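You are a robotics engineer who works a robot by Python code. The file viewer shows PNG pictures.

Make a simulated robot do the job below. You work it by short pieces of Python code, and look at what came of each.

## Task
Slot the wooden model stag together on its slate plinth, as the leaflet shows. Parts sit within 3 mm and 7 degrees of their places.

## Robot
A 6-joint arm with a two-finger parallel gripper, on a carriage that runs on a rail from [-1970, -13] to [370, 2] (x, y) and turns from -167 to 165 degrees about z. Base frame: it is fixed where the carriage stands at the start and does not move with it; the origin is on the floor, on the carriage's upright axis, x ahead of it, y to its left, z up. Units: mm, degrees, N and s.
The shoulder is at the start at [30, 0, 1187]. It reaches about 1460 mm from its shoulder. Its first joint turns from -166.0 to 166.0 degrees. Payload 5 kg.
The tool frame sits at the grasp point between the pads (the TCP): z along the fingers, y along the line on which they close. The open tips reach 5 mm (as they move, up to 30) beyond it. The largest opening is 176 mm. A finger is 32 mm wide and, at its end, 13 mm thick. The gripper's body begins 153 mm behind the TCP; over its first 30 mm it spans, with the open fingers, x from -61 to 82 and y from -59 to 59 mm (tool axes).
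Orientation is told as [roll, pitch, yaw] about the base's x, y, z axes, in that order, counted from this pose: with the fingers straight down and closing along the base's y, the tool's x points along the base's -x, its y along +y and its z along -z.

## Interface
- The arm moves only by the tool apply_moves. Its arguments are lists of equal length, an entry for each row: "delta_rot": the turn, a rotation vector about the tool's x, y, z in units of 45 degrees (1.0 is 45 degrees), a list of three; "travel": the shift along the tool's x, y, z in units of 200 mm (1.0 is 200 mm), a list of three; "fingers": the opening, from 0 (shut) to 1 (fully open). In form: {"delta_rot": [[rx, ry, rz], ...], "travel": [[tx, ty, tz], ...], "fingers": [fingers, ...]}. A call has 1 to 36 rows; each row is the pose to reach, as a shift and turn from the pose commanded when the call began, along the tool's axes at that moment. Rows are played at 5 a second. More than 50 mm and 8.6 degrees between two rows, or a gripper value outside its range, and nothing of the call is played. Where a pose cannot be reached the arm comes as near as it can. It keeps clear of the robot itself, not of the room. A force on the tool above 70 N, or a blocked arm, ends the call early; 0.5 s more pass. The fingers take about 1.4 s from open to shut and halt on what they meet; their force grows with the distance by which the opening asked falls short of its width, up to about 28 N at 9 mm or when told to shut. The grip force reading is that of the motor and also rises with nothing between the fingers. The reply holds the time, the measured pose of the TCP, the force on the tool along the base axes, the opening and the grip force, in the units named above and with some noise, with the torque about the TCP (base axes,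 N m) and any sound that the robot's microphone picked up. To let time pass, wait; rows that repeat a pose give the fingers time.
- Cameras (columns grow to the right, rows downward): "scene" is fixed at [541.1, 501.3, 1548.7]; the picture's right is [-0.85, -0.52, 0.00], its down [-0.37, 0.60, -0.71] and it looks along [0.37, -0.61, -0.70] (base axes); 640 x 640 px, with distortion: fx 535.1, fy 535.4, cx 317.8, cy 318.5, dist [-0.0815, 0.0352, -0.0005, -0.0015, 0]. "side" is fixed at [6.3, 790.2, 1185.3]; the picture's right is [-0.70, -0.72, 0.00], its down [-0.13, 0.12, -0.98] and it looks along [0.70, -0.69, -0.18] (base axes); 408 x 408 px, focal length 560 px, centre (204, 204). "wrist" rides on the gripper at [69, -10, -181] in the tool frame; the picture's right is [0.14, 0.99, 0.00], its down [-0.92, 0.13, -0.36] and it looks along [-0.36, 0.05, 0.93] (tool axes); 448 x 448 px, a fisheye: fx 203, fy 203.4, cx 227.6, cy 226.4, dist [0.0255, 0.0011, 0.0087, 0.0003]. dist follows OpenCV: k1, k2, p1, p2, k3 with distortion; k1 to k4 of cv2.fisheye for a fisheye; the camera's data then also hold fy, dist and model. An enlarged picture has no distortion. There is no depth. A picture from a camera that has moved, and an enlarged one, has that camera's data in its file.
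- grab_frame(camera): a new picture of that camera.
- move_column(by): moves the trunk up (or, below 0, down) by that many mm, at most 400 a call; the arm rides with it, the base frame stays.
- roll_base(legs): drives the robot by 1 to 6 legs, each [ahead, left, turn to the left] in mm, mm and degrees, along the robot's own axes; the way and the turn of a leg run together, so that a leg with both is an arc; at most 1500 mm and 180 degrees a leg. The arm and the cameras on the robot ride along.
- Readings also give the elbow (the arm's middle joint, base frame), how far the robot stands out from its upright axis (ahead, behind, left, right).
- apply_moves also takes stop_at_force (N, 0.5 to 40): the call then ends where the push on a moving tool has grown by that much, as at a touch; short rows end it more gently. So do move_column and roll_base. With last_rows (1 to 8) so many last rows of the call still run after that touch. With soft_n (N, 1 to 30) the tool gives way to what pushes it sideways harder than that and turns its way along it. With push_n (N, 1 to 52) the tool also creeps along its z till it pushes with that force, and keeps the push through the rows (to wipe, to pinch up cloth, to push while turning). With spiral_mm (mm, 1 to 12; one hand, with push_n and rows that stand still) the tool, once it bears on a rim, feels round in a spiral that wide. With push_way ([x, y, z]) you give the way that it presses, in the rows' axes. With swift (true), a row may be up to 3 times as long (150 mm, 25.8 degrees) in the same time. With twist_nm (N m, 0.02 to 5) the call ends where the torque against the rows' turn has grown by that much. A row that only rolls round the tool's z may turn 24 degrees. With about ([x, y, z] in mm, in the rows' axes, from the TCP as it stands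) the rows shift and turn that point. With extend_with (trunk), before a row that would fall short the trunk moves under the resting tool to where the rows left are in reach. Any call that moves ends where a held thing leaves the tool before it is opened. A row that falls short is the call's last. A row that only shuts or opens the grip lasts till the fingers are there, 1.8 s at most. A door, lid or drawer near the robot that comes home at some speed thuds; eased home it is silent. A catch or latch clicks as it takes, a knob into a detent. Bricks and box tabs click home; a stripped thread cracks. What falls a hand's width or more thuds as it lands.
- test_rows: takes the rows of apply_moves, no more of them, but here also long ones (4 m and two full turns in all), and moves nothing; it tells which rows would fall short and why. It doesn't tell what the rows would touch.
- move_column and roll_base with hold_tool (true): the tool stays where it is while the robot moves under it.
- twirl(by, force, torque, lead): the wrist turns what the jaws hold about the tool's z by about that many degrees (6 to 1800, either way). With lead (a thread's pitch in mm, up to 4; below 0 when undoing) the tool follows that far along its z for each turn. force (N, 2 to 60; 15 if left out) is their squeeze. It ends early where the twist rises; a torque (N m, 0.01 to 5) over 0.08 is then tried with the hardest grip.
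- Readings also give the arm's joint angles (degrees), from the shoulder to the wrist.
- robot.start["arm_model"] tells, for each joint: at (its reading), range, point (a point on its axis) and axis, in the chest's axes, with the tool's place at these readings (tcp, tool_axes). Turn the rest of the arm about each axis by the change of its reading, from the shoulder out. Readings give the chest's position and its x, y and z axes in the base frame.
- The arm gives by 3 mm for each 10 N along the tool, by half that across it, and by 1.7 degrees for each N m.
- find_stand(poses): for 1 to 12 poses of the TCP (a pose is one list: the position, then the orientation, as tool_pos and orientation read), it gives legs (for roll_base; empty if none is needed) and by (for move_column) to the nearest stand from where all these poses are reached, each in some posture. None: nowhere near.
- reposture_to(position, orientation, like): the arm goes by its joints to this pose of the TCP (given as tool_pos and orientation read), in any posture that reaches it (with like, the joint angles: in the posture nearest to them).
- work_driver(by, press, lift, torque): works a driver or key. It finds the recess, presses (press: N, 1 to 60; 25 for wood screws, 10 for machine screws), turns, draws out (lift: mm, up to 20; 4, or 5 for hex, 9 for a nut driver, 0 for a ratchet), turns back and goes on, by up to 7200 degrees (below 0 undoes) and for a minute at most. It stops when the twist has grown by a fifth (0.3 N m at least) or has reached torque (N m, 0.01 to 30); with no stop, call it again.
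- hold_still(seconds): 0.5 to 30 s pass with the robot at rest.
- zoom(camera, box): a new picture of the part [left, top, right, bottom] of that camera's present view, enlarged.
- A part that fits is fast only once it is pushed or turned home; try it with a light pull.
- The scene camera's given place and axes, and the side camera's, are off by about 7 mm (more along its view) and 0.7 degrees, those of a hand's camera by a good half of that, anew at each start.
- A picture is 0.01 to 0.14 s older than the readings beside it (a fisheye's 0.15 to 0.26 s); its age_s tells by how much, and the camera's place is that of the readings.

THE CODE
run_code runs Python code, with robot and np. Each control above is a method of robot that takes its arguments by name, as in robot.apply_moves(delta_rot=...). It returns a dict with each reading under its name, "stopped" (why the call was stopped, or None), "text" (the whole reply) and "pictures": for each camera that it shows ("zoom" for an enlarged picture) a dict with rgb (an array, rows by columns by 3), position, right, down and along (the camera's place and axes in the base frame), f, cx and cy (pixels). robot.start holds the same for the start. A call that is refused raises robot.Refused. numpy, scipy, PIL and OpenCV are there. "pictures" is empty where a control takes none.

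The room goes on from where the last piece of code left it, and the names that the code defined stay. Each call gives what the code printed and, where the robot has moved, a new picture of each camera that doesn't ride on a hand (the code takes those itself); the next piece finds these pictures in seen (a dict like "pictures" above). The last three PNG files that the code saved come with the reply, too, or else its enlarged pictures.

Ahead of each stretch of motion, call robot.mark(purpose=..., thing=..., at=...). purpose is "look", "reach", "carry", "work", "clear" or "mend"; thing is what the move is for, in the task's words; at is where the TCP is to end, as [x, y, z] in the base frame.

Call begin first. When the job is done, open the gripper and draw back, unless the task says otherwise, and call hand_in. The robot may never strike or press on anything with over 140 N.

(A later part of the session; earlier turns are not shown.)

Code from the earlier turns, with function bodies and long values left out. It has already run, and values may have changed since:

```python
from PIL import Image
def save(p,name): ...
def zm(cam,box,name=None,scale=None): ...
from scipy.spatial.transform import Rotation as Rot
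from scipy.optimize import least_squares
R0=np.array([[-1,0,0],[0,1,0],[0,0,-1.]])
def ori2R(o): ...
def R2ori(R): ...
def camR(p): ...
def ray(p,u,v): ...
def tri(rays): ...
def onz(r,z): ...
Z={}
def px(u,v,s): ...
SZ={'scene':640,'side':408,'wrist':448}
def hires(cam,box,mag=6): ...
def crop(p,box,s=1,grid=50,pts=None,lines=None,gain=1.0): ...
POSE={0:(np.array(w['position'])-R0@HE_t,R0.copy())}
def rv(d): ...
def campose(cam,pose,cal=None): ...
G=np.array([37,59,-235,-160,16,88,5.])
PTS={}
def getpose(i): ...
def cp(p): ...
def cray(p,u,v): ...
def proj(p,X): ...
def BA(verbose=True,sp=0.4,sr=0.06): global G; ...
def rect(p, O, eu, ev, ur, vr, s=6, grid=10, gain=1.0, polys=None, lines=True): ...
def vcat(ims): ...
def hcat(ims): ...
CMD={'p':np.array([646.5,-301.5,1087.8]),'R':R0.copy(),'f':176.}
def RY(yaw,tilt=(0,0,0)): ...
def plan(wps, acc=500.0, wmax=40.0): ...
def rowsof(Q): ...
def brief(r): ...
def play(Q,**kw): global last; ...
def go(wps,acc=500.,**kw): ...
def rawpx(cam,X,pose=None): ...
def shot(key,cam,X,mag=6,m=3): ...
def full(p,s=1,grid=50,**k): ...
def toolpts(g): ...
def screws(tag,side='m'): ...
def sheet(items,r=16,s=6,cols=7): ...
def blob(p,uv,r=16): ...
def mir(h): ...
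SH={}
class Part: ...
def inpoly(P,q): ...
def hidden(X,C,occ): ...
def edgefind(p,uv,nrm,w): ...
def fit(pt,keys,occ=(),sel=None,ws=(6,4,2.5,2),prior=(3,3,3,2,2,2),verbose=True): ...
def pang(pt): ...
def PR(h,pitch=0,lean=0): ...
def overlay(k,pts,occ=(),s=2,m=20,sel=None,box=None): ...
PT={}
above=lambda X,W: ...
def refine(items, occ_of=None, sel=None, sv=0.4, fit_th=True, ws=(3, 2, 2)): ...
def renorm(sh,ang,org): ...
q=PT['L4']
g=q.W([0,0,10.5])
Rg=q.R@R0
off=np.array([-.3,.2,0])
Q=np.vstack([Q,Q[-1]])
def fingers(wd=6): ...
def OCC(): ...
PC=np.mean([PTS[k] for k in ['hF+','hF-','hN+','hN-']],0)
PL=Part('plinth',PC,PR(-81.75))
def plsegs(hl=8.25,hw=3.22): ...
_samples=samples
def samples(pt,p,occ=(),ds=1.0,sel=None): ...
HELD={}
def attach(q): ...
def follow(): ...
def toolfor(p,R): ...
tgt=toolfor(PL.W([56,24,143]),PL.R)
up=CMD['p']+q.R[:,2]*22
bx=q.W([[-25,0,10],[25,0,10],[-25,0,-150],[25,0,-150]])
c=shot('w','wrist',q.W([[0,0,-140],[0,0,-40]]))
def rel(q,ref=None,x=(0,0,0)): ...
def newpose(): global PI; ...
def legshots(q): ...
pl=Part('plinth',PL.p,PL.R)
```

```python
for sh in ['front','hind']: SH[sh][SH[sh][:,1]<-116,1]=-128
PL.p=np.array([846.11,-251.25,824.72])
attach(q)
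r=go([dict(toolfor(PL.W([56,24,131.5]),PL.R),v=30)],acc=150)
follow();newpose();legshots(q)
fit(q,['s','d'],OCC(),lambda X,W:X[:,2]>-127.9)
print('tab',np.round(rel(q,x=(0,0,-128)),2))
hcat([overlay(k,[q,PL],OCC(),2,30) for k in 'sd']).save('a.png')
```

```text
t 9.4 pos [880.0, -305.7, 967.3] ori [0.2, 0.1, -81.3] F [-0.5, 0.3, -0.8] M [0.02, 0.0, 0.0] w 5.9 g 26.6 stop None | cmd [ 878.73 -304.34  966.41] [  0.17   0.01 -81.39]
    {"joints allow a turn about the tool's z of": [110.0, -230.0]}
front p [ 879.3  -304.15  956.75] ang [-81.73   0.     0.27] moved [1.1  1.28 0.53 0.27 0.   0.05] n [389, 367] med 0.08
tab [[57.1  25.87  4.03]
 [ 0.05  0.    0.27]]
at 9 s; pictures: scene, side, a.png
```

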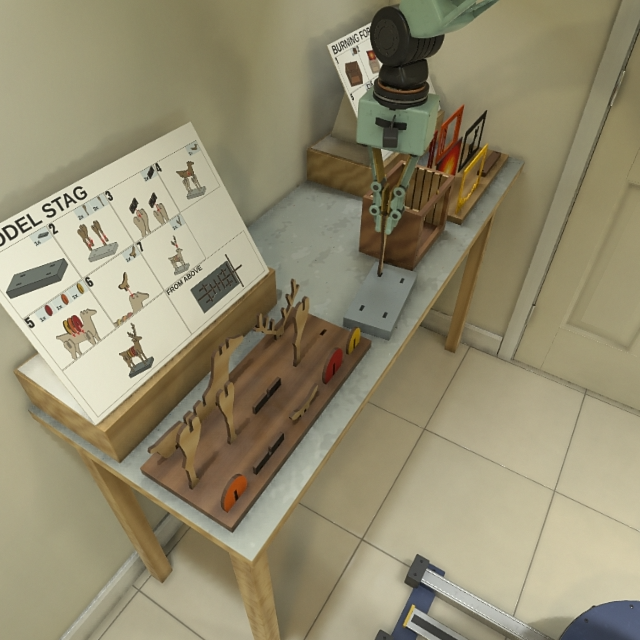

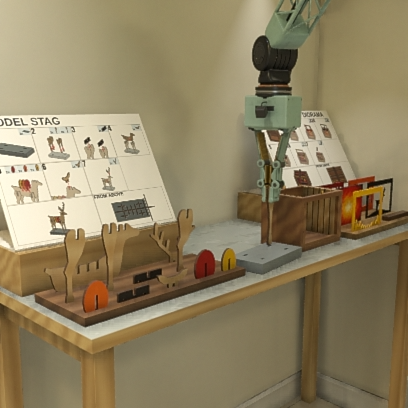

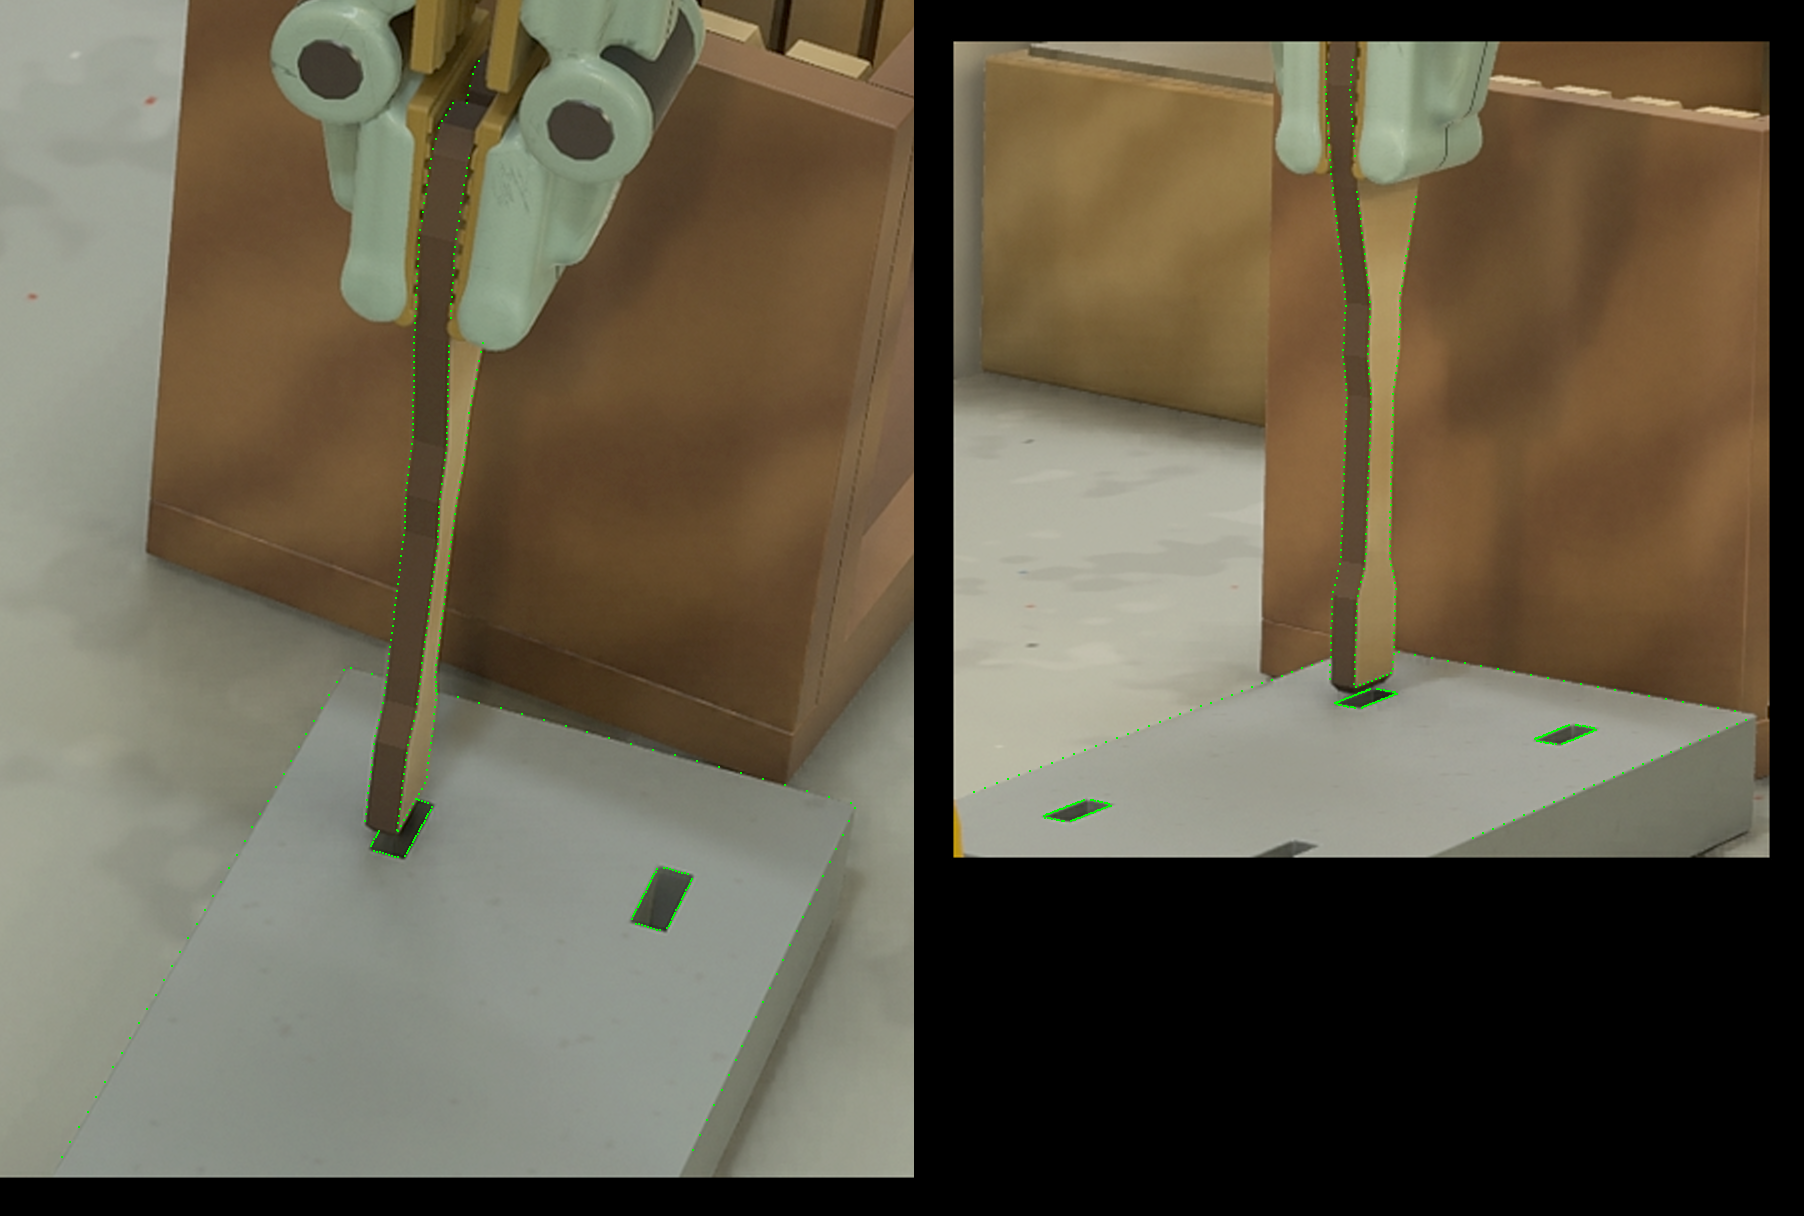

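```python
attach(q)
t1=toolfor(PL.W([56.1,24.3,131.3]),PL.R@rv([0.05,0,0]))
r=go([dict(t1,v=8,b=0.5),dict(p=t1['p']-[0,0,11],v=10)],acc=100,stop_at_force=5)
print(r['text'][:300])
follow();newpose();legshots(q)
ab=lambda X,W:W[:,2]>826
fit(q,['s','d'],OCC(),ab,ws=(12,6,3,2))
print('tab',np.round(rel(q,x=(0,0,-128)),2))
hcat([overlay(k,[q],OCC(),2,80,ab) for k in 'sd']).save('a.png')
```

```text
t 11.1 pos [878.0, -303.9, 954.9] ori [0.2, 0.1, -81.3] F [0.5, -0.2, -0.1] M [0.01, 0.0, 0.02] w 5.9 g 26.8 stop None | cmd [ 877.65 -303.48  954.69] [ -0.05   0.01 -81.44]
    {"joints allow a turn about the tool's z of": [110.0, -230.0]}
t: 11.1
tool_pos: [878.0, -303.9, 954.9]
orientation: [0.2, 0.1, -81.3]
wrist_force: [0.5, -0.2, -0.1]
moment: [0.01, 0.0, 0.02]
gripper_width: 5.9
grasp_force: 26.8
joint angles: [19.7, 49.7, 0.0, 83.0, 0.1, 47.3, 61.4]
elbow: [523.7, -175.0, 1572.5]
joints allow a turn about the tool's z of: [110.
front p [ 877.49 -303.16  944.95] ang [-81.63  -0.06   0.15] moved [-0.23 -0.67 -0.07  0.1  -0.06  0.15] n [361, 337] med 0.09
tab [[56.   23.96 -7.77]
 [ 0.15 -0.06  0.15]]
at 11 s; pictures: scene, side, a.png
```

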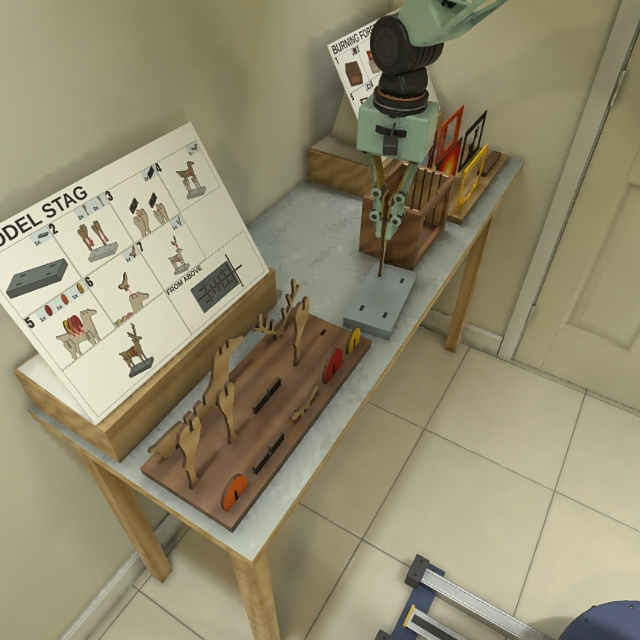

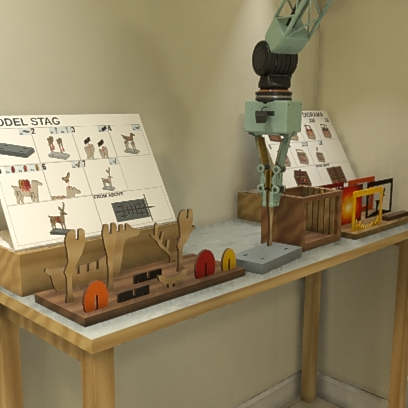

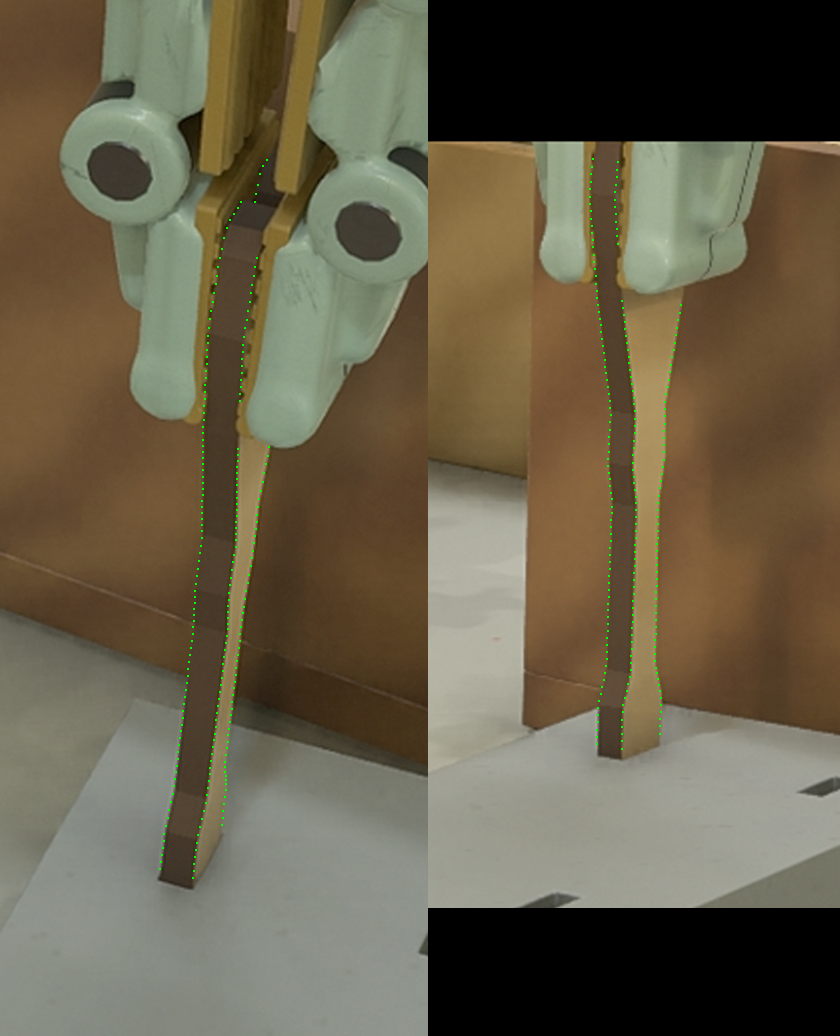

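```python
def still(n,f=None):
    return np.tile(np.r_[CMD['p'],0,0,0,CMD['f'] if f is None else f],(n,1))
robot.mark(purpose='work',thing='first front leg',at=(CMD['p']-[0,0,9]).round(1).tolist())
r=play(still(4),push_n=16);print(r['text'][:400])
newpose();q.p[2]=r['tool_pos'][2]-10;legshots(q)
fit(q,['s','d'],OCC(),ab,ws=(12,6,3,2))
print('tab',np.round(rel(q,x=(0,0,-128)),2))
hcat([overlay(k,[q],OCC(),2,80,ab) for k in 'sd']).save('a.png')
```

```text
t 12.1 pos [879.2, -304.4, 946.9] ori [0.2, 0.2, -81.3] F [-0.4, 0.1, 17.3] M [0.07, 0.09, 0.03] w 5.9 g 26.8 stop None | cmd [ 877.65 -303.48  954.69] [ -0.05   0.01 -81.44]
    {'mean force': [0.06, 0.29, 8.47], "joints allow a turn about the tool's z of": [110.0, -230.0]}
t: 12.1
tool_pos: [879.2, -304.4, 946.9]
orientation: [0.2, 0.2, -81.3]
wrist_force: [-0.4, 0.1, 17.3]
mean force: [0.06, 0.29, 8.47]
moment: [0.07, 0.09, 0.03]
gripper_width: 5.9
grasp_force: 26.8
joint angles: [19.8, 50.2, 0.0, 82.9, 0.3, 46.8, 61.3]
elbow: [528.2, -179.7, 1566.6]
joints allow a turn about the tool's z of: [110.0, -230.0]
trunk travel left (down, up): [-154.0, 196.0]
robot x, y,
front p [ 878.36 -303.41  936.66] ang [-81.59   0.17  -0.24] moved [ 0.37  0.83 -0.25 -0.39  0.23  0.03] n [328, 315] med 0.08
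tab [[ 55.85  23.91 -16.06]
 [  0.18   0.17  -0.24]]
at 12 s; pictures: scene, side, a.png
```

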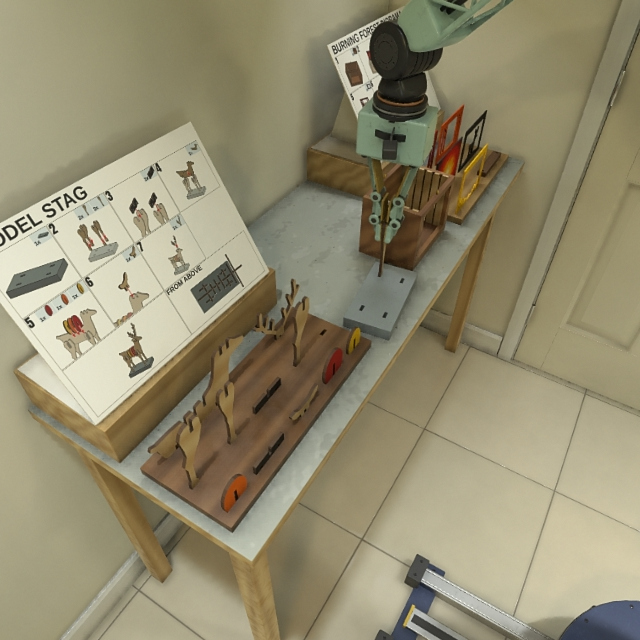

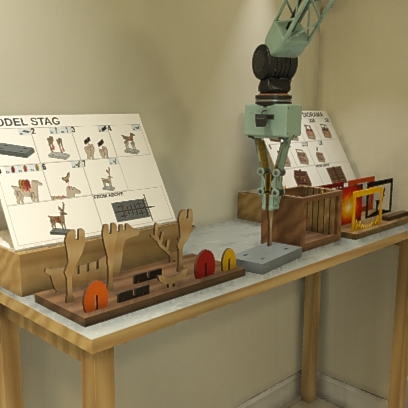

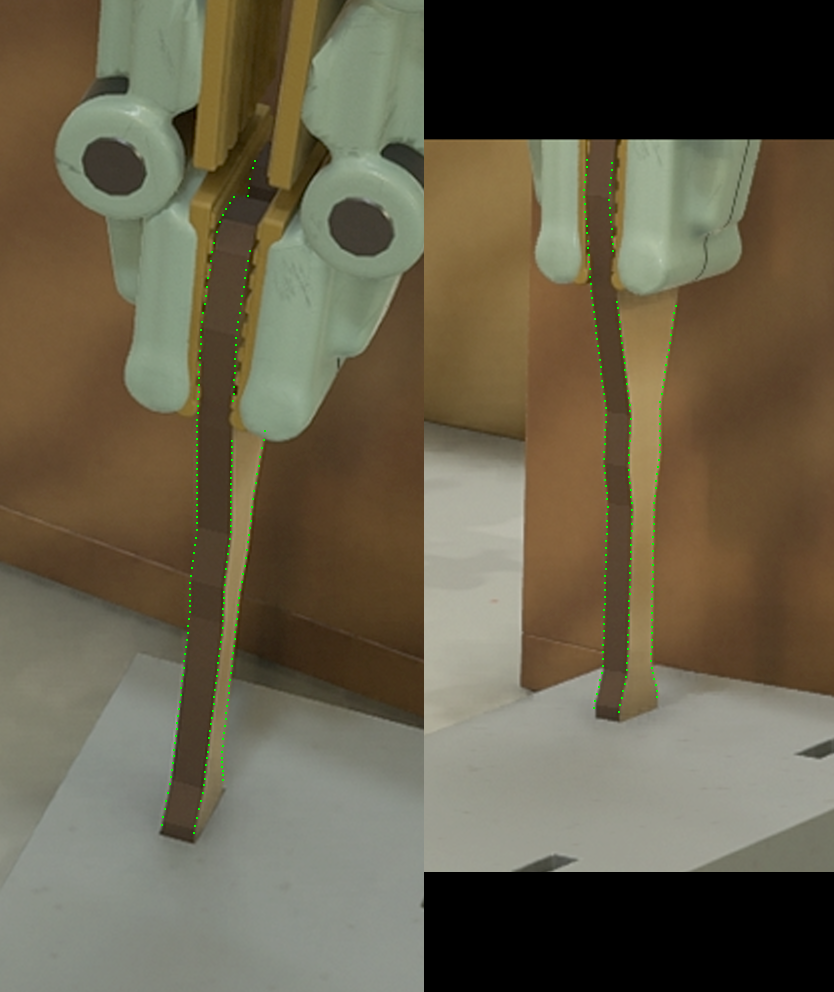

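```python
CMD['p'][2]=946.5-0.3*17.3
def dz(d,n=2,f=None,hold=0):
    Q=still(n+hold,f);Q[:,2]+=np.minimum(np.arange(1,n+hold+1)/n,1)*d;return Q
r=play(dz(3,1))
Fz=r['wrist_force'][2]
if Fz>0:
    r=play(dz(0.3*(Fz+3.5),2,hold=1))
newpose();legshots(q)
fit(q,['s','d'],OCC(),ab,ws=(12,6,3,2))
print('tab',np.round(rel(q,x=(0,0,-128)),2))
```

```text
t 12.6 pos [877.6, -303.6, 947.3] ori [0.3, 0.0, -81.3] F [0.6, 0.4, 12.2] M [0.02, -0.05, 0.01] w 5.9 g 26.3 stop None | cmd [ 877.65 -303.48  944.31] [ -0.05   0.01 -81.44]
    {"joints allow a turn about the tool's z of": [110.0, -230.0]}
t 13.5 pos [877.6, -304.0, 947.4] ori [-0.1, 0.2, -81.3] F [0.6, 0.5, 0.6] M [0.06, -0.02, 0.04] w 5.9 g 26.7 stop None | cmd [ 877.65 -303.48  949.02] [ -0.05   0.01 -81.44]
    {"joints allow a turn about the tool's z of": [110.0, -230.0]}
front p [ 877.5  -303.38  936.67] ang [-81.58   0.08   0.15] moved [-0.15 -0.85  0.01  0.39 -0.1   0.02] n [327, 311] med 0.09
tab [[ 55.91  23.94 -16.05]
 [  0.2    0.08   0.15]]
at 14 s; pictures: scene, side, 148_zoom.png, 149_zoom.png
```

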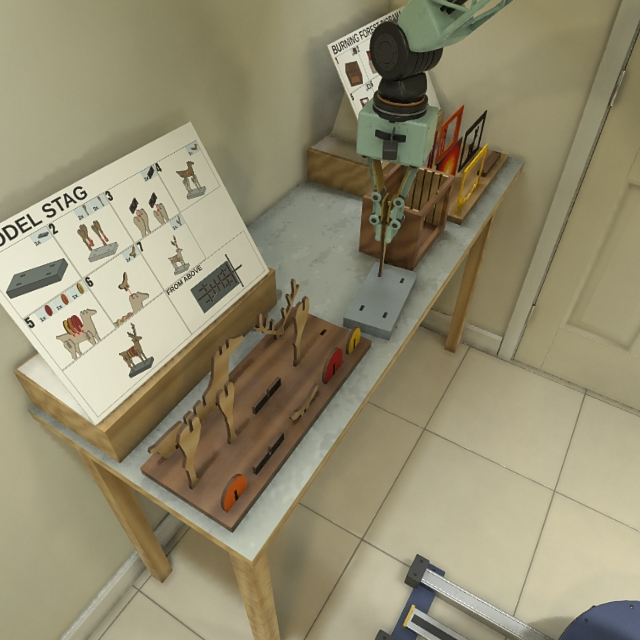

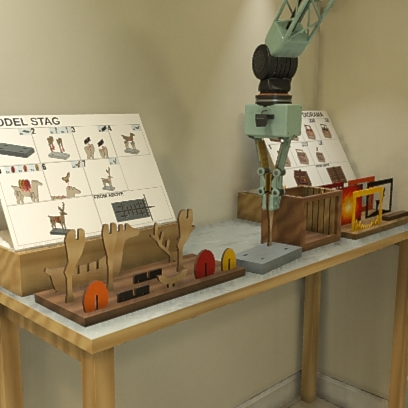

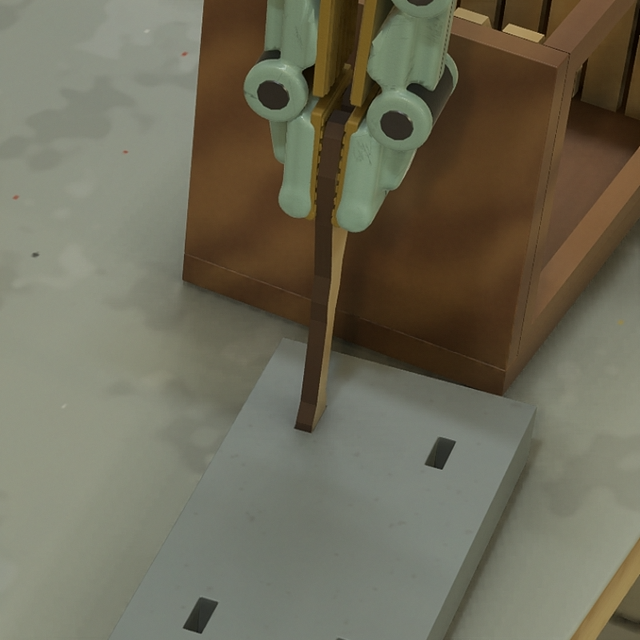

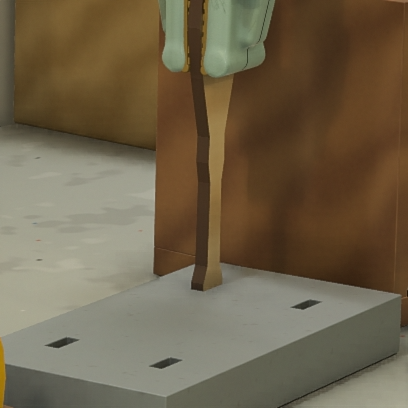

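```python
CMD['p'][2]=946.5
r=play(dz(1.7,1,hold=2))
newpose();legshots(q)
fit(q,['s','d'],OCC(),ab,ws=(12,6,3,2))
print('tab',np.round(rel(q,x=(0,0,-128)),2))
Image.new('RGB',(8,8)).save('a.png')
```

```text
t 14.2 pos [879.3, -303.8, 950.1] ori [0.0, -0.1, -81.3] F [-0.7, -1.3, 0.3] M [-0.09, 0.09, -0.01] w 5.9 g 26.2 stop None | cmd [ 877.65 -303.48  948.2 ] [ -0.05   0.01 -81.44]
    {'mean force': [0.15, -0.69, 0.06], "joints allow a turn about the tool's z of": [110.0, -230.0]}
front p [ 878.02 -303.34  939.33] ang [-81.68   0.13  -0.  ] moved [ 0.03  0.53  2.65 -0.15  0.05 -0.1 ] n [329, 314] med 0.08
tab [[ 55.83  24.12 -13.39]
 [  0.1    0.13  -0.  ]]
at 14 s; pictures: scene, side, a.png
```

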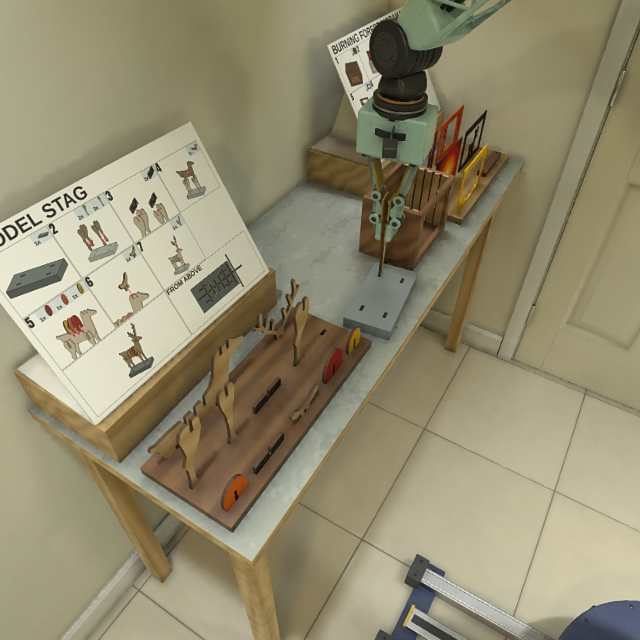

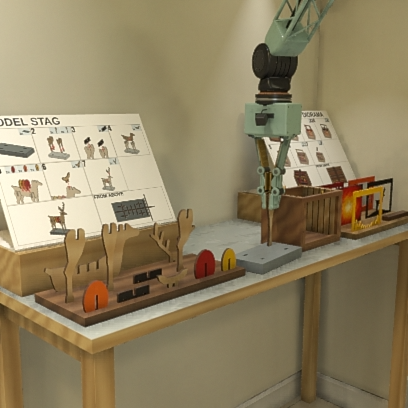

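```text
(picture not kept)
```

```python
CMD['p'][2]=949.3
r=play(still(5),push_n=32)
newpose();legshots(q);fit(q,['s','d'],OCC(),ab,ws=(12,6,3,2));print('tab',np.round(rel(q,x=(0,0,-128)),2))
Fz=r['wrist_force'][2];CMD['p'][2]=r['tool_pos'][2]-0.3-0.36*Fz
r=play(dz(0.36*Fz+1.5,4,hold=2))
newpose();legshots(q);fit(q,['s','d'],OCC(),ab,ws=(12,6,3,2));print('tab',np.round(rel(q,x=(0,0,-128)),2))
Image.new('RGB',(8,8)).save('a.png')
```

```text
t 15.6 pos [878.8, -302.9, 944.0] ori [0.3, -0.1, -81.3] F [0.2, -1.1, 23.7] M [0.02, 0.06, 0.02] w 5.9 g 27.0 stop None | cmd [ 877.65 -303.48  949.3 ] [ -0.05   0.01 -81.44]
    {'mean force': [-0.23, 0.06, 19.26], "joints allow a turn about the tool's z of": [110.0, -230.0]}
front p [ 878.75 -303.27  936.5 ] ang [-81.69   0.05  -0.43] moved [ 0.04  0.73 -2.83 -0.43 -0.07 -0.01] n [314, 301] med 0.09
tab [[ 56.03  23.9  -16.22]
 [  0.09   0.05  -0.43]]
t 16.8 pos [878.8, -302.6, 944.1] ori [0.2, -0.2, -81.3] F [0.1, -0.5, 5.0] M [-0.1, -0.02, -0.03] w 5.9 g 26.5 stop None | cmd [ 877.65 -303.48  945.2 ] [ -0.05   0.01 -81.44]
    {'mean force': [0.11, -0.39, 5.03], "joints allow a turn about the tool's z of": [110.0, -230.0]}
front p [ 878.3  -302.91  936.8 ] ang [-81.6   -0.06  -0.26] moved [-0.41 -0.4   0.3   0.17 -0.12  0.09] n [310, 299] med 0.07
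tab [[ 55.87  23.88 -15.92]
 [  0.18  -0.06  -0.26]]
at 17 s; pictures: scene, side, a.png
```

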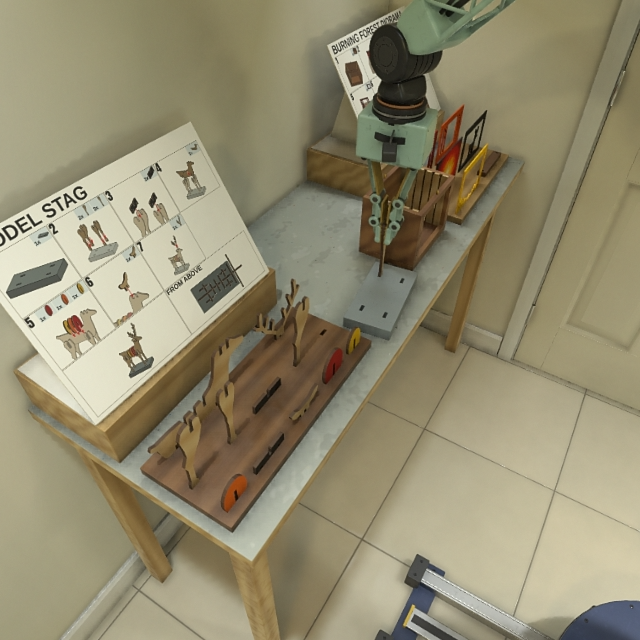

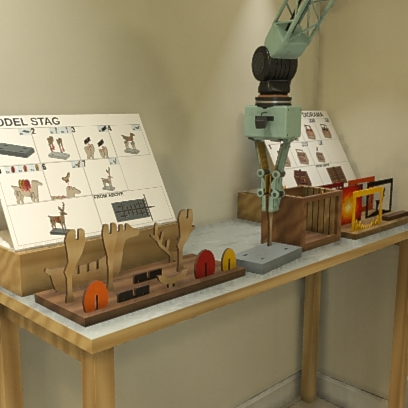

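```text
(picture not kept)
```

```python
CMD['p'][2]=942.3
r=play(dz(2.8,1,hold=2))
newpose();legshots(q);fit(q,['s','d'],OCC(),ab,ws=(12,6,3,2));print('tab',np.round(rel(q,x=(0,0,-128)),2))
screws('scr%d'%PI)
Image.new('RGB',(8,8)).save('a.png')
```

```text
t 17.5 pos [878.9, -303.0, 944.5] ori [0.1, -0.3, -81.2] F [0.2, -1.8, -1.4] M [-0.19, -0.04, 0.0] w 5.9 g 27.7 stop None | cmd [ 877.65 -303.48  945.1 ] [ -0.05   0.01 -81.44]
    {'mean force': [0.4, -1.39, -0.97], "joints allow a turn about the tool's z of": [110.0, -230.0]}
front p [ 877.72 -302.3   937.22] ang [-81.57  -0.37  -0.05] moved [-0.7  -0.49  0.42  0.21 -0.31  0.02] n [319, 312] med 0.07
tab [[ 55.87  23.87 -15.49]
 [  0.2   -0.37  -0.05]]
scene T:mTL [2.9 3.6]; scene T:mTR [2.6 3.8]; scene T:mBR [2.2 3.7]; 
side T:mTL [1.1 1.4]; side T:mTR [0.9 1.5]; side T:mBL [1.  1.5]; side T:mBR [0.8 1.5];
at 18 s; pictures: scene, side, a.png
```

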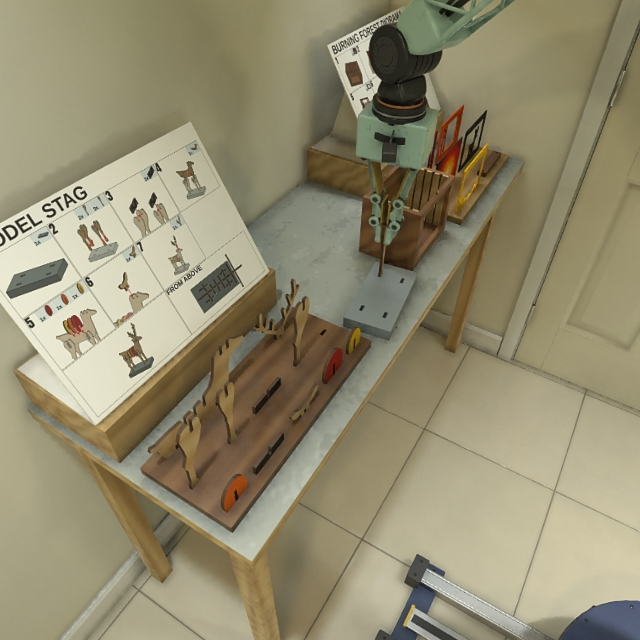

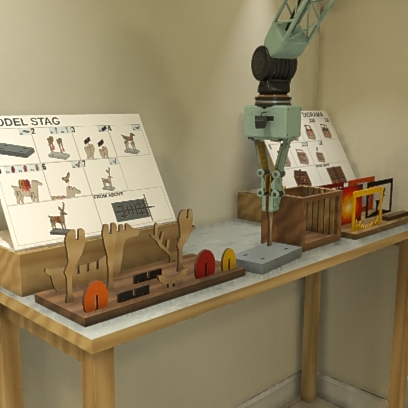

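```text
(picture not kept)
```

```python
CMD['p'][2]=944.3
ERR=[]
def tool_actual(side=None,log=True,verbose=True):
    P,R=np.array(last['tool_pos']),ori2R(last['orientation']);tp=toolpts(G);D=[]
    for c in ['scene','side']:
        C=campose(c,None)[0];sd_='s' if (C-P)@R[:,1]>0 else 'm'
        X=np.array([tp['T:'+sd_+k] for k in ['TL','TR','BL','BR']]);W=P+X@R.T;uv=rawpx(c,W)
        if uv.min()<4 or uv.max()>SZ[c]-4:continue
        p=shot('scr'+c,c,W)
        for x,u in zip(X,proj(p,W)):
            b=blob(p,u)
            if b:D.append((p,x,np.array(b)))
    def res(x):
        return np.concatenate([(proj(p,P+x[:3]+rv(x[3:])@R@X)-b)/0.35 for p,X,b in D]+[x[:3]/0.5,x[3:]/0.07])
    x=least_squares(res,np.zeros(6),loss='soft_l1').x;P=P+x[:3];R=rv(x[3:])@R;POSE[PI]=(P,R)
    e=np.r_[P-CMD['p'],np.degrees(Rot.from_matrix(R@CMD['R'].T).as_rotvec())]
    if log:ERR.append(e)
    if verbose:print('tool: n',len(D),'vs reading',x.round(2),'vs cmd',e.round(2))
    return P,R
ERR+=[np.array([.25,.1,0,.03,0,0.]),np.array([.25,.1,0,.03,0,0.]),np.array([.25,.1,0,.03,0,0.])]
def bias(): return np.mean(ERR,0)
def cmdfor(P,R): b=bias();return dict(p=np.array(P)-b[:3],R=rv(-b[3:])@R)
def release_up(thing,f=24):
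    robot.mark(purpose='clear',thing=thing,at=CMD['p'].round(1).tolist())
    return play(still(1,f))
def reach(q,gl,thing,zs,f=24,pre=[],rise=60,f0=None,close=True):
    g=cmdfor(q.W(gl),q.R@R0);robot.mark(purpose='reach',thing=thing,at=g['p'].round(1).tolist())
    a=CMD['p'].copy();a[2]=zs[0];b=g['p']+q.R[:,2]*(zs[1]-g['p'][2])
    Q=plan([dict(p=a,v=130,b=20)]+pre+[dict(p=b,R=g['R'],f=f,v=230,b=20),dict(p=g['p'],v=90)],acc=450)
    if close:Q=np.vstack([Q,Q[-1]]);Q[-1,6]=0
    return play(Q)
release_up('first front leg')
q=PT['L2']
r=reach(q,[0,0,10.5],'second front leg',[1018,1015])
newpose();tool_actual();legshots(q);fit(q,['s','d'],OCC(),above)
im=[overlay(k,[q],OCC(),1.5,60,above) for k in 'sd']
l=PT['L4'];legshots(l);fit(l,['s','d'],OCC(),ab,ws=(14,8,4,2,2));print(np.round(rel(l),2))
hcat(im+[overlay(k,[l],OCC(),1.5,60,ab) for k in 'sd']).save('a.png')
```

```text
t 18.3 pos [879.0, -303.0, 944.6] ori [-0.1, 0.2, -81.2] F [-0.5, 0.8, -0.4] M [-0.02, 0.02, -0.02] w 23.9 g 0.0 stop None | cmd [ 877.65 -303.48  944.3 ] [ -0.05   0.01 -81.44]
    {'mean force': [0.07, -0.59, -0.28], "joints allow a turn about the tool's z of": [110.0, -230.0]}
t 23.0 pos [889.5, 176.1, 945.0] ori [1.5, 0.0, -89.5] F [-0.5, -0.6, -0.5] M [0.02, 0.01, 0.01] w 5.8 g 26.9 stop None | cmd [889.33 176.68 944.29] [  1.61  -0.03 -89.52]
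    {"joints allow a turn about the tool's z of": [70.0, -270.0]}
tool: n 8 vs reading [ 0.11  0.68  0.67 -0.01  0.01 -0.05] vs cmd [ 0.28  0.09  1.39  0.02  0.12 -0.03]
front p [889.13 177.06 934.06] ang [-89.96  -0.06   1.9 ] moved [-0.28 -0.73  0.29  0.28 -0.07 -0.43] n [300, 284] med 0.1
front p [ 877.71 -303.17  936.81] ang [-81.95  -0.04  -0.  ] moved [ 0.86 -0.13 -0.41  0.04  0.33 -0.38] n [471, 379] med 0.07
[[ 55.9   23.84 112.09]
 [ -0.18  -0.04  -0.  ]]
at 23 s; pictures: scene, side, a.png
```

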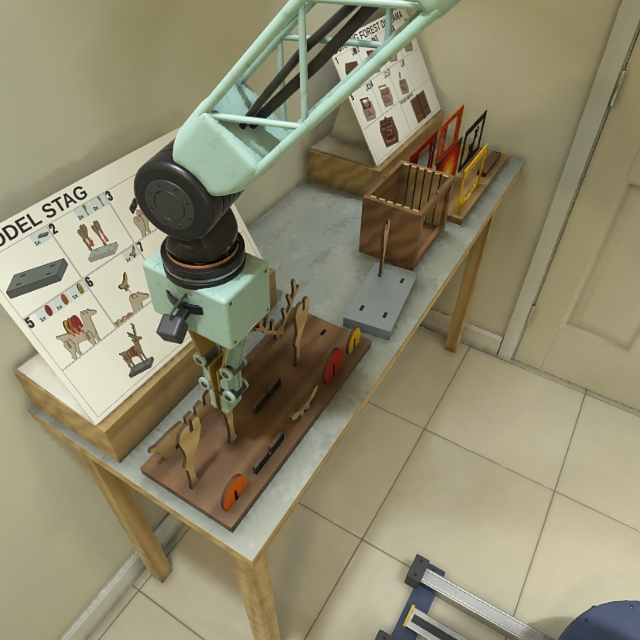

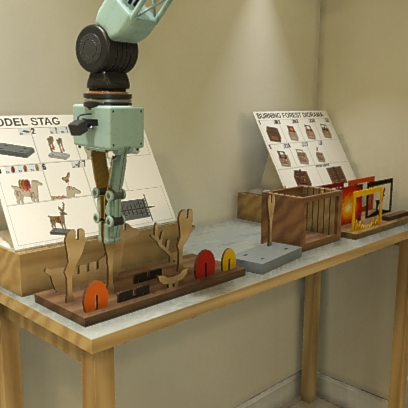

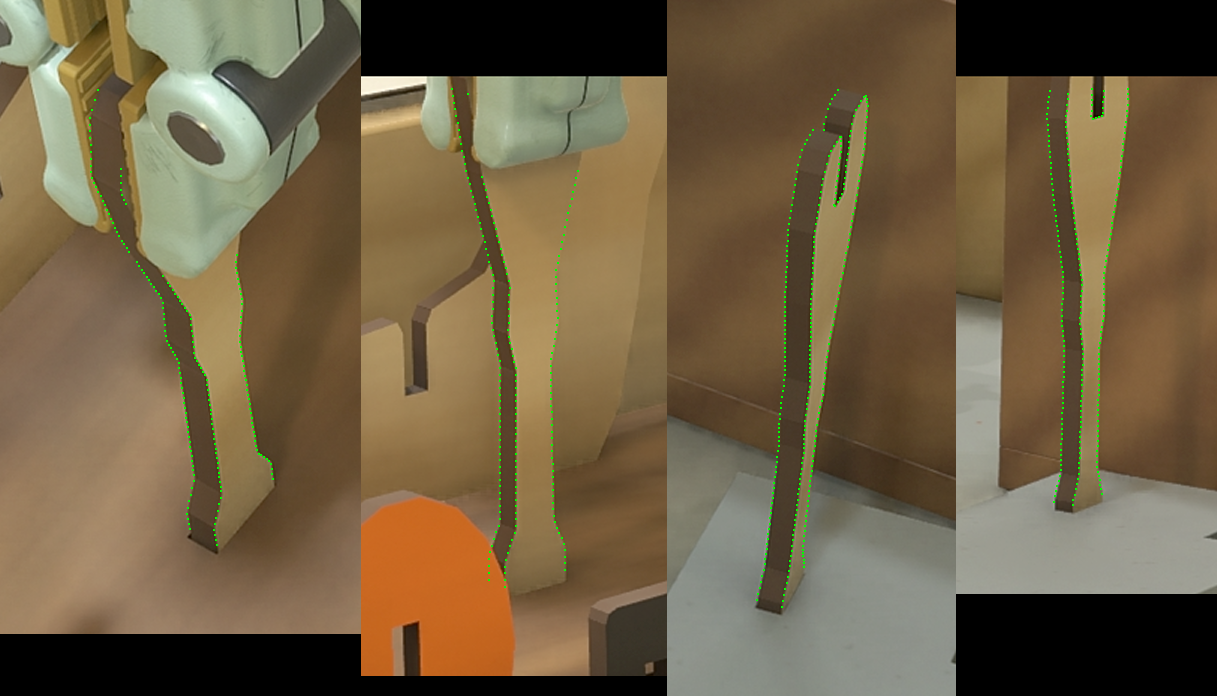

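```python
CMD['p'][2]+=0.7;ERR[-1][2]-=0.7
def attach(q):
    P,R=POSE[PI];HELD.update(q=q,p=R.T@(q.p-P),R=R.T@q.R);print('in hand',HELD['p'].round(2),Rot.from_matrix(R0@HELD['R']).as_euler('ZYX',degrees=True).round(2))
def follow(): q=HELD['q'];P,R=POSE[PI];q.p=P+R@HELD['p'];q.R=R@HELD['R']
def toolfor(p,R,k=0.):
    Rt=R@HELD['R'].T;P=np.array(p)-Rt@HELD['p'];b=bias()*(1-k)+k*ERR[-1];return dict(p=P-b[:3],R=rv(-b[3:])@Rt)
def carry(q,p,R,thing,zs,final,out=20,via=[]):
    t=toolfor(p,R);robot.mark(purpose='carry',thing=thing,at=(t['p']-[0,0,final]).round(1).tolist())
    a=CMD['p']+q.R[:,2]*out;b=CMD['p']+q.R[:,2]*(zs[0]-CMD['p'][2]);c=t['p'].copy();c[2]=zs[1]
    return go([dict(p=a,v=60),dict(p=b,v=140,b=25)]+via+[dict(p=c,R=t['R'],v=220,b=25),dict(p=t['p'],v=80)],acc=400)
attach(q)
r=carry(q,PL.W([56,-24,135.5]),PL.R,'second front leg',[1030,1012],23.5)
newpose();tool_actual();follow();legshots(q);fit(q,['s','d'],OCC(),lambda X,W:X[:,2]>-127.9);attach(q)
print('tab',np.round(rel(q,x=(0,0,-128)),2))
hcat([overlay(k,[q],OCC(),1.5,80) for k in 'sd']).save('a.png')
```

```text
in hand [ 0.29 -0.77 11.59] [-0.41 -0.06  0.41]
t 27.0 pos [831.6, -310.8, 970.2] ori [-0.5, 0.1, -81.4] F [0.6, 0.0, -0.9] M [-0.01, 0.02, -0.02] w 5.8 g 26.8 stop None | cmd [ 831.01 -310.38  971.63] [ -0.38   0.03 -81.36]
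    {"joints allow a turn about the tool's z of": [110.0, -230.0]}
tool: n 7 vs reading [-0.53  0.65  0.73 -0.01 -0.03 -0.03] vs cmd [ 0.07  0.23 -0.7   0.04  0.1  -0.07]
front p [ 830.83 -310.81  958.63] ang [-81.74   0.02   0.17] moved [ 0.92  0.53 -0.71  0.24 -0.    0.1 ] n [369, 355] med 0.09
in hand [-0.63 -0.24 12.3 ] [-0.31 -0.07  0.65]
tab [[ 56.71 -23.26   5.91]
 [  0.04   0.02   0.17]]
at 27 s; pictures: scene, side, a.png
```

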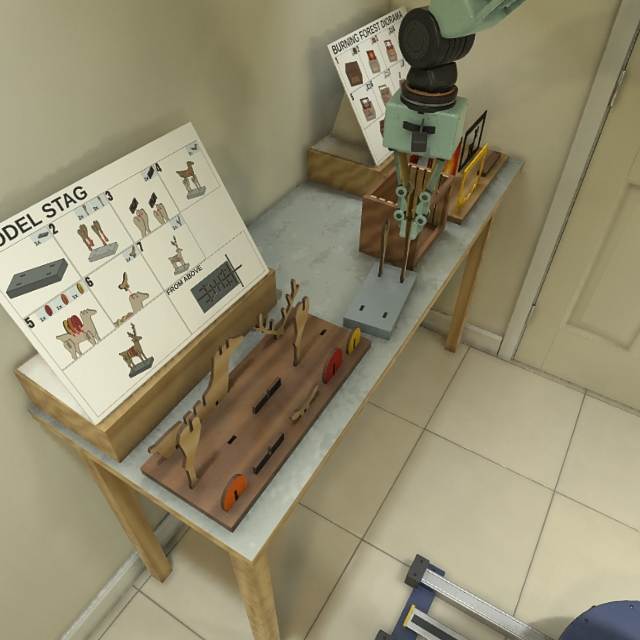

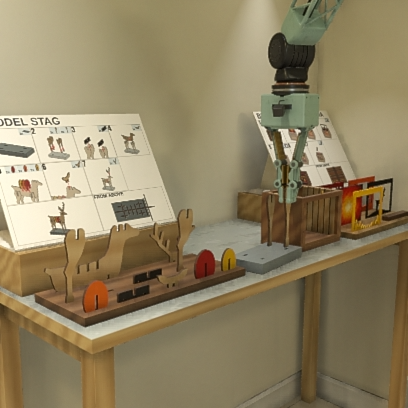

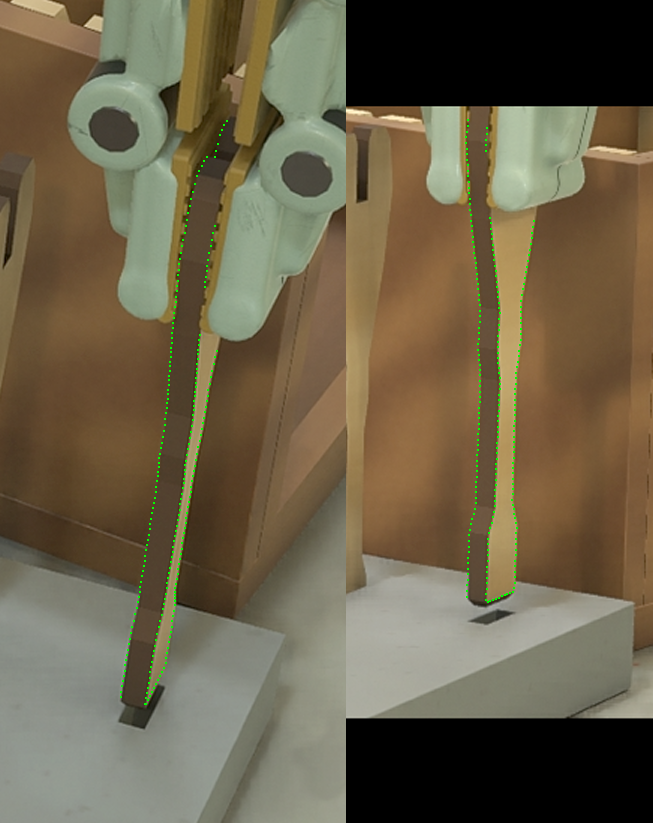

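```python
def insert(q,p,R,entry,over=1.5,guard=9,k=0.3):
    # p,R: seat pose of the part; entry: height over the seat where it first meets its mate
    t=toolfor(p,R,k);h=CMD['p'][2]-t['p'][2];up=np.array([0,0,1.]);h1=max(min(h-0.5,entry+2),h-6)
    r=go([dict(p=t['p']+up*h1,R=t['R'],v=12,b=1),dict(p=t['p']+up*(entry-6),v=14),dict(p=t['p']+up*2,v=24),dict(p=t['p']-up*over,v=12)],acc=100,stop_at_force=guard)
    if r['stopped']:print('STOPPED',r['text'][:300]);CMD['p'][2]=r['tool_pos'][2]-0.35*r['wrist_force'][2]
    return r
r=insert(q,PL.W([56,-24,112.1]),PL.R,18)
newpose();tool_actual(log=False);follow();legshots(q);fit(q,['s','d'],OCC(),ab)
print('slot',np.round(rel(q),2))
hcat([overlay(k,[q],OCC(),1.5,80,ab) for k in 'sd']).save('a.png')
```

```text
t 28.7 pos [832.5, -310.4, 964.1] ori [-0.4, 0.2, -81.5] F [0.0, 0.5, -0.4] M [0.01, 0.01, 0.03] w 5.8 g 27.0 stop stopped in row 6: the force on the tool changed by as much as was asked; the commanded pose now lies on the row's line, as far along as the tool got | cmd [ 830.48 -309.6   947.83] [ -0.59   0.03 -81.43]
    {"joints allow a turn about the tool's z of": [110.0, -230.0], 'stopped in row 6': "the force on the tool changed by as much as was asked; the commanded pose now lies on the row's line, as far along as the tool got"}
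STOPPED t: 28.7
tool_pos: [832.5, -310.4, 964.1]
orientation: [-0.4, 0.2, -81.5]
wrist_force: [0.0, 0.5, -0.4]
moment: [0.01, 0.01, 0.03]
gripper_width: 5.8
grasp_force: 27.0
joint angles: [21.1, 46.4, 0.0, 89.4, -0.1, 44.6, 60.4]
elbow: [499.1, -178.6, 1601.9]
joints allow a turn about the tool's z of: [11
tool: n 7 vs reading [-1.85  1.4   0.77 -0.08 -0.05 -0.02] vs cmd [ 0.17  0.6   0.63  0.12 -0.21 -0.09]
front p [ 830.62 -309.25  953.11] ang [-81.81  -0.24  -0.14] moved [-0.36  0.25  0.54 -0.42 -0.28  0.02] n [376, 352] med 0.09
slot [[ 55.19 -23.63 128.39]
 [ -0.04  -0.24  -0.14]]
at 29 s; pictures: scene, side, a.png
```

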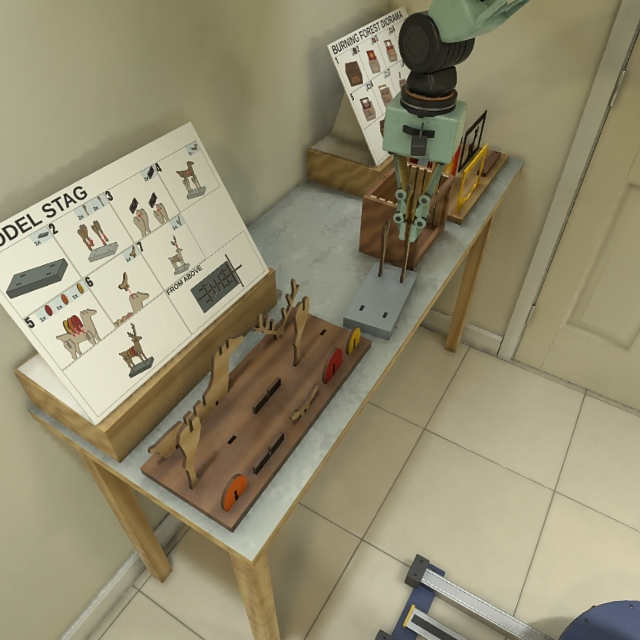

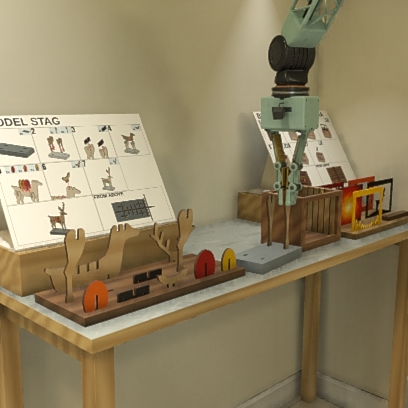

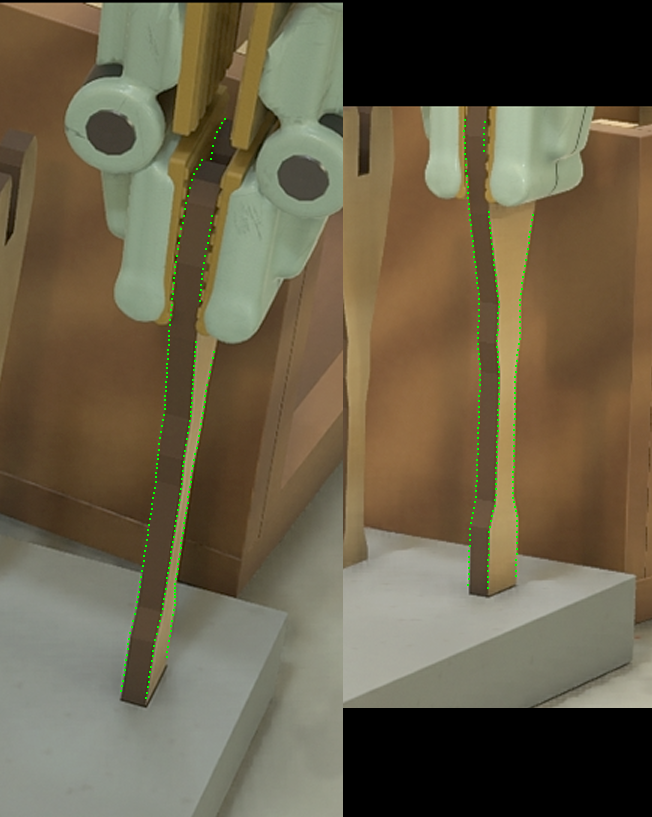

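```python
attach(q);CMD['p'][2]=POSE[PI][0][2]-0.2
p=CMD['p']+PL.R[:,0]*0.4
r=go([dict(p=p-[0,0,.5],v=6),dict(p=p-[0,0,4],v=10),dict(p=p-[0,0,14],v=22),dict(p=p-[0,0,17.8],v=12)],acc=100,stop_at_force=12)
if r['stopped']:CMD['p'][2]=r['tool_pos'][2]-0.35*r['wrist_force'][2]
newpose();tool_actual(log=False);follow();legshots(q);fit(q,['s','d'],OCC(),ab)
print('slot',np.round(rel(q),2))
hcat([overlay(k,[q],OCC(),1.5,80,ab) for k in 'sd']).save('a.png')
```

```text
in hand [-0.27  0.01 11.76] [-0.3  -0.35  0.22]
t 30.4 pos [831.3, -309.6, 947.9] ori [-0.4, 0.2, -81.5] F [0.4, -1.0, 2.6] M [0.06, 0.03, 0.0] w 5.8 g 26.4 stop None | cmd [ 830.54 -309.99  946.87] [ -0.59   0.03 -81.43]
    {"joints allow a turn about the tool's z of": [110.0, -230.0]}
tool: n 7 vs reading [-0.12  0.63  1.24 -0.03  0.    0.  ] vs cmd [ 0.64  1.02  2.27  0.17 -0.16 -0.07]
front p [ 830.36 -308.65  937.29] ang [-81.77  -0.48  -0.12] moved [-0.67 -0.69 -0.09  0.06 -0.3   0.03] n [334, 311] med 0.08
slot [[ 54.55 -23.8  112.57]
 [  0.01  -0.48  -0.12]]
at 30 s; pictures: scene, side, a.png
```

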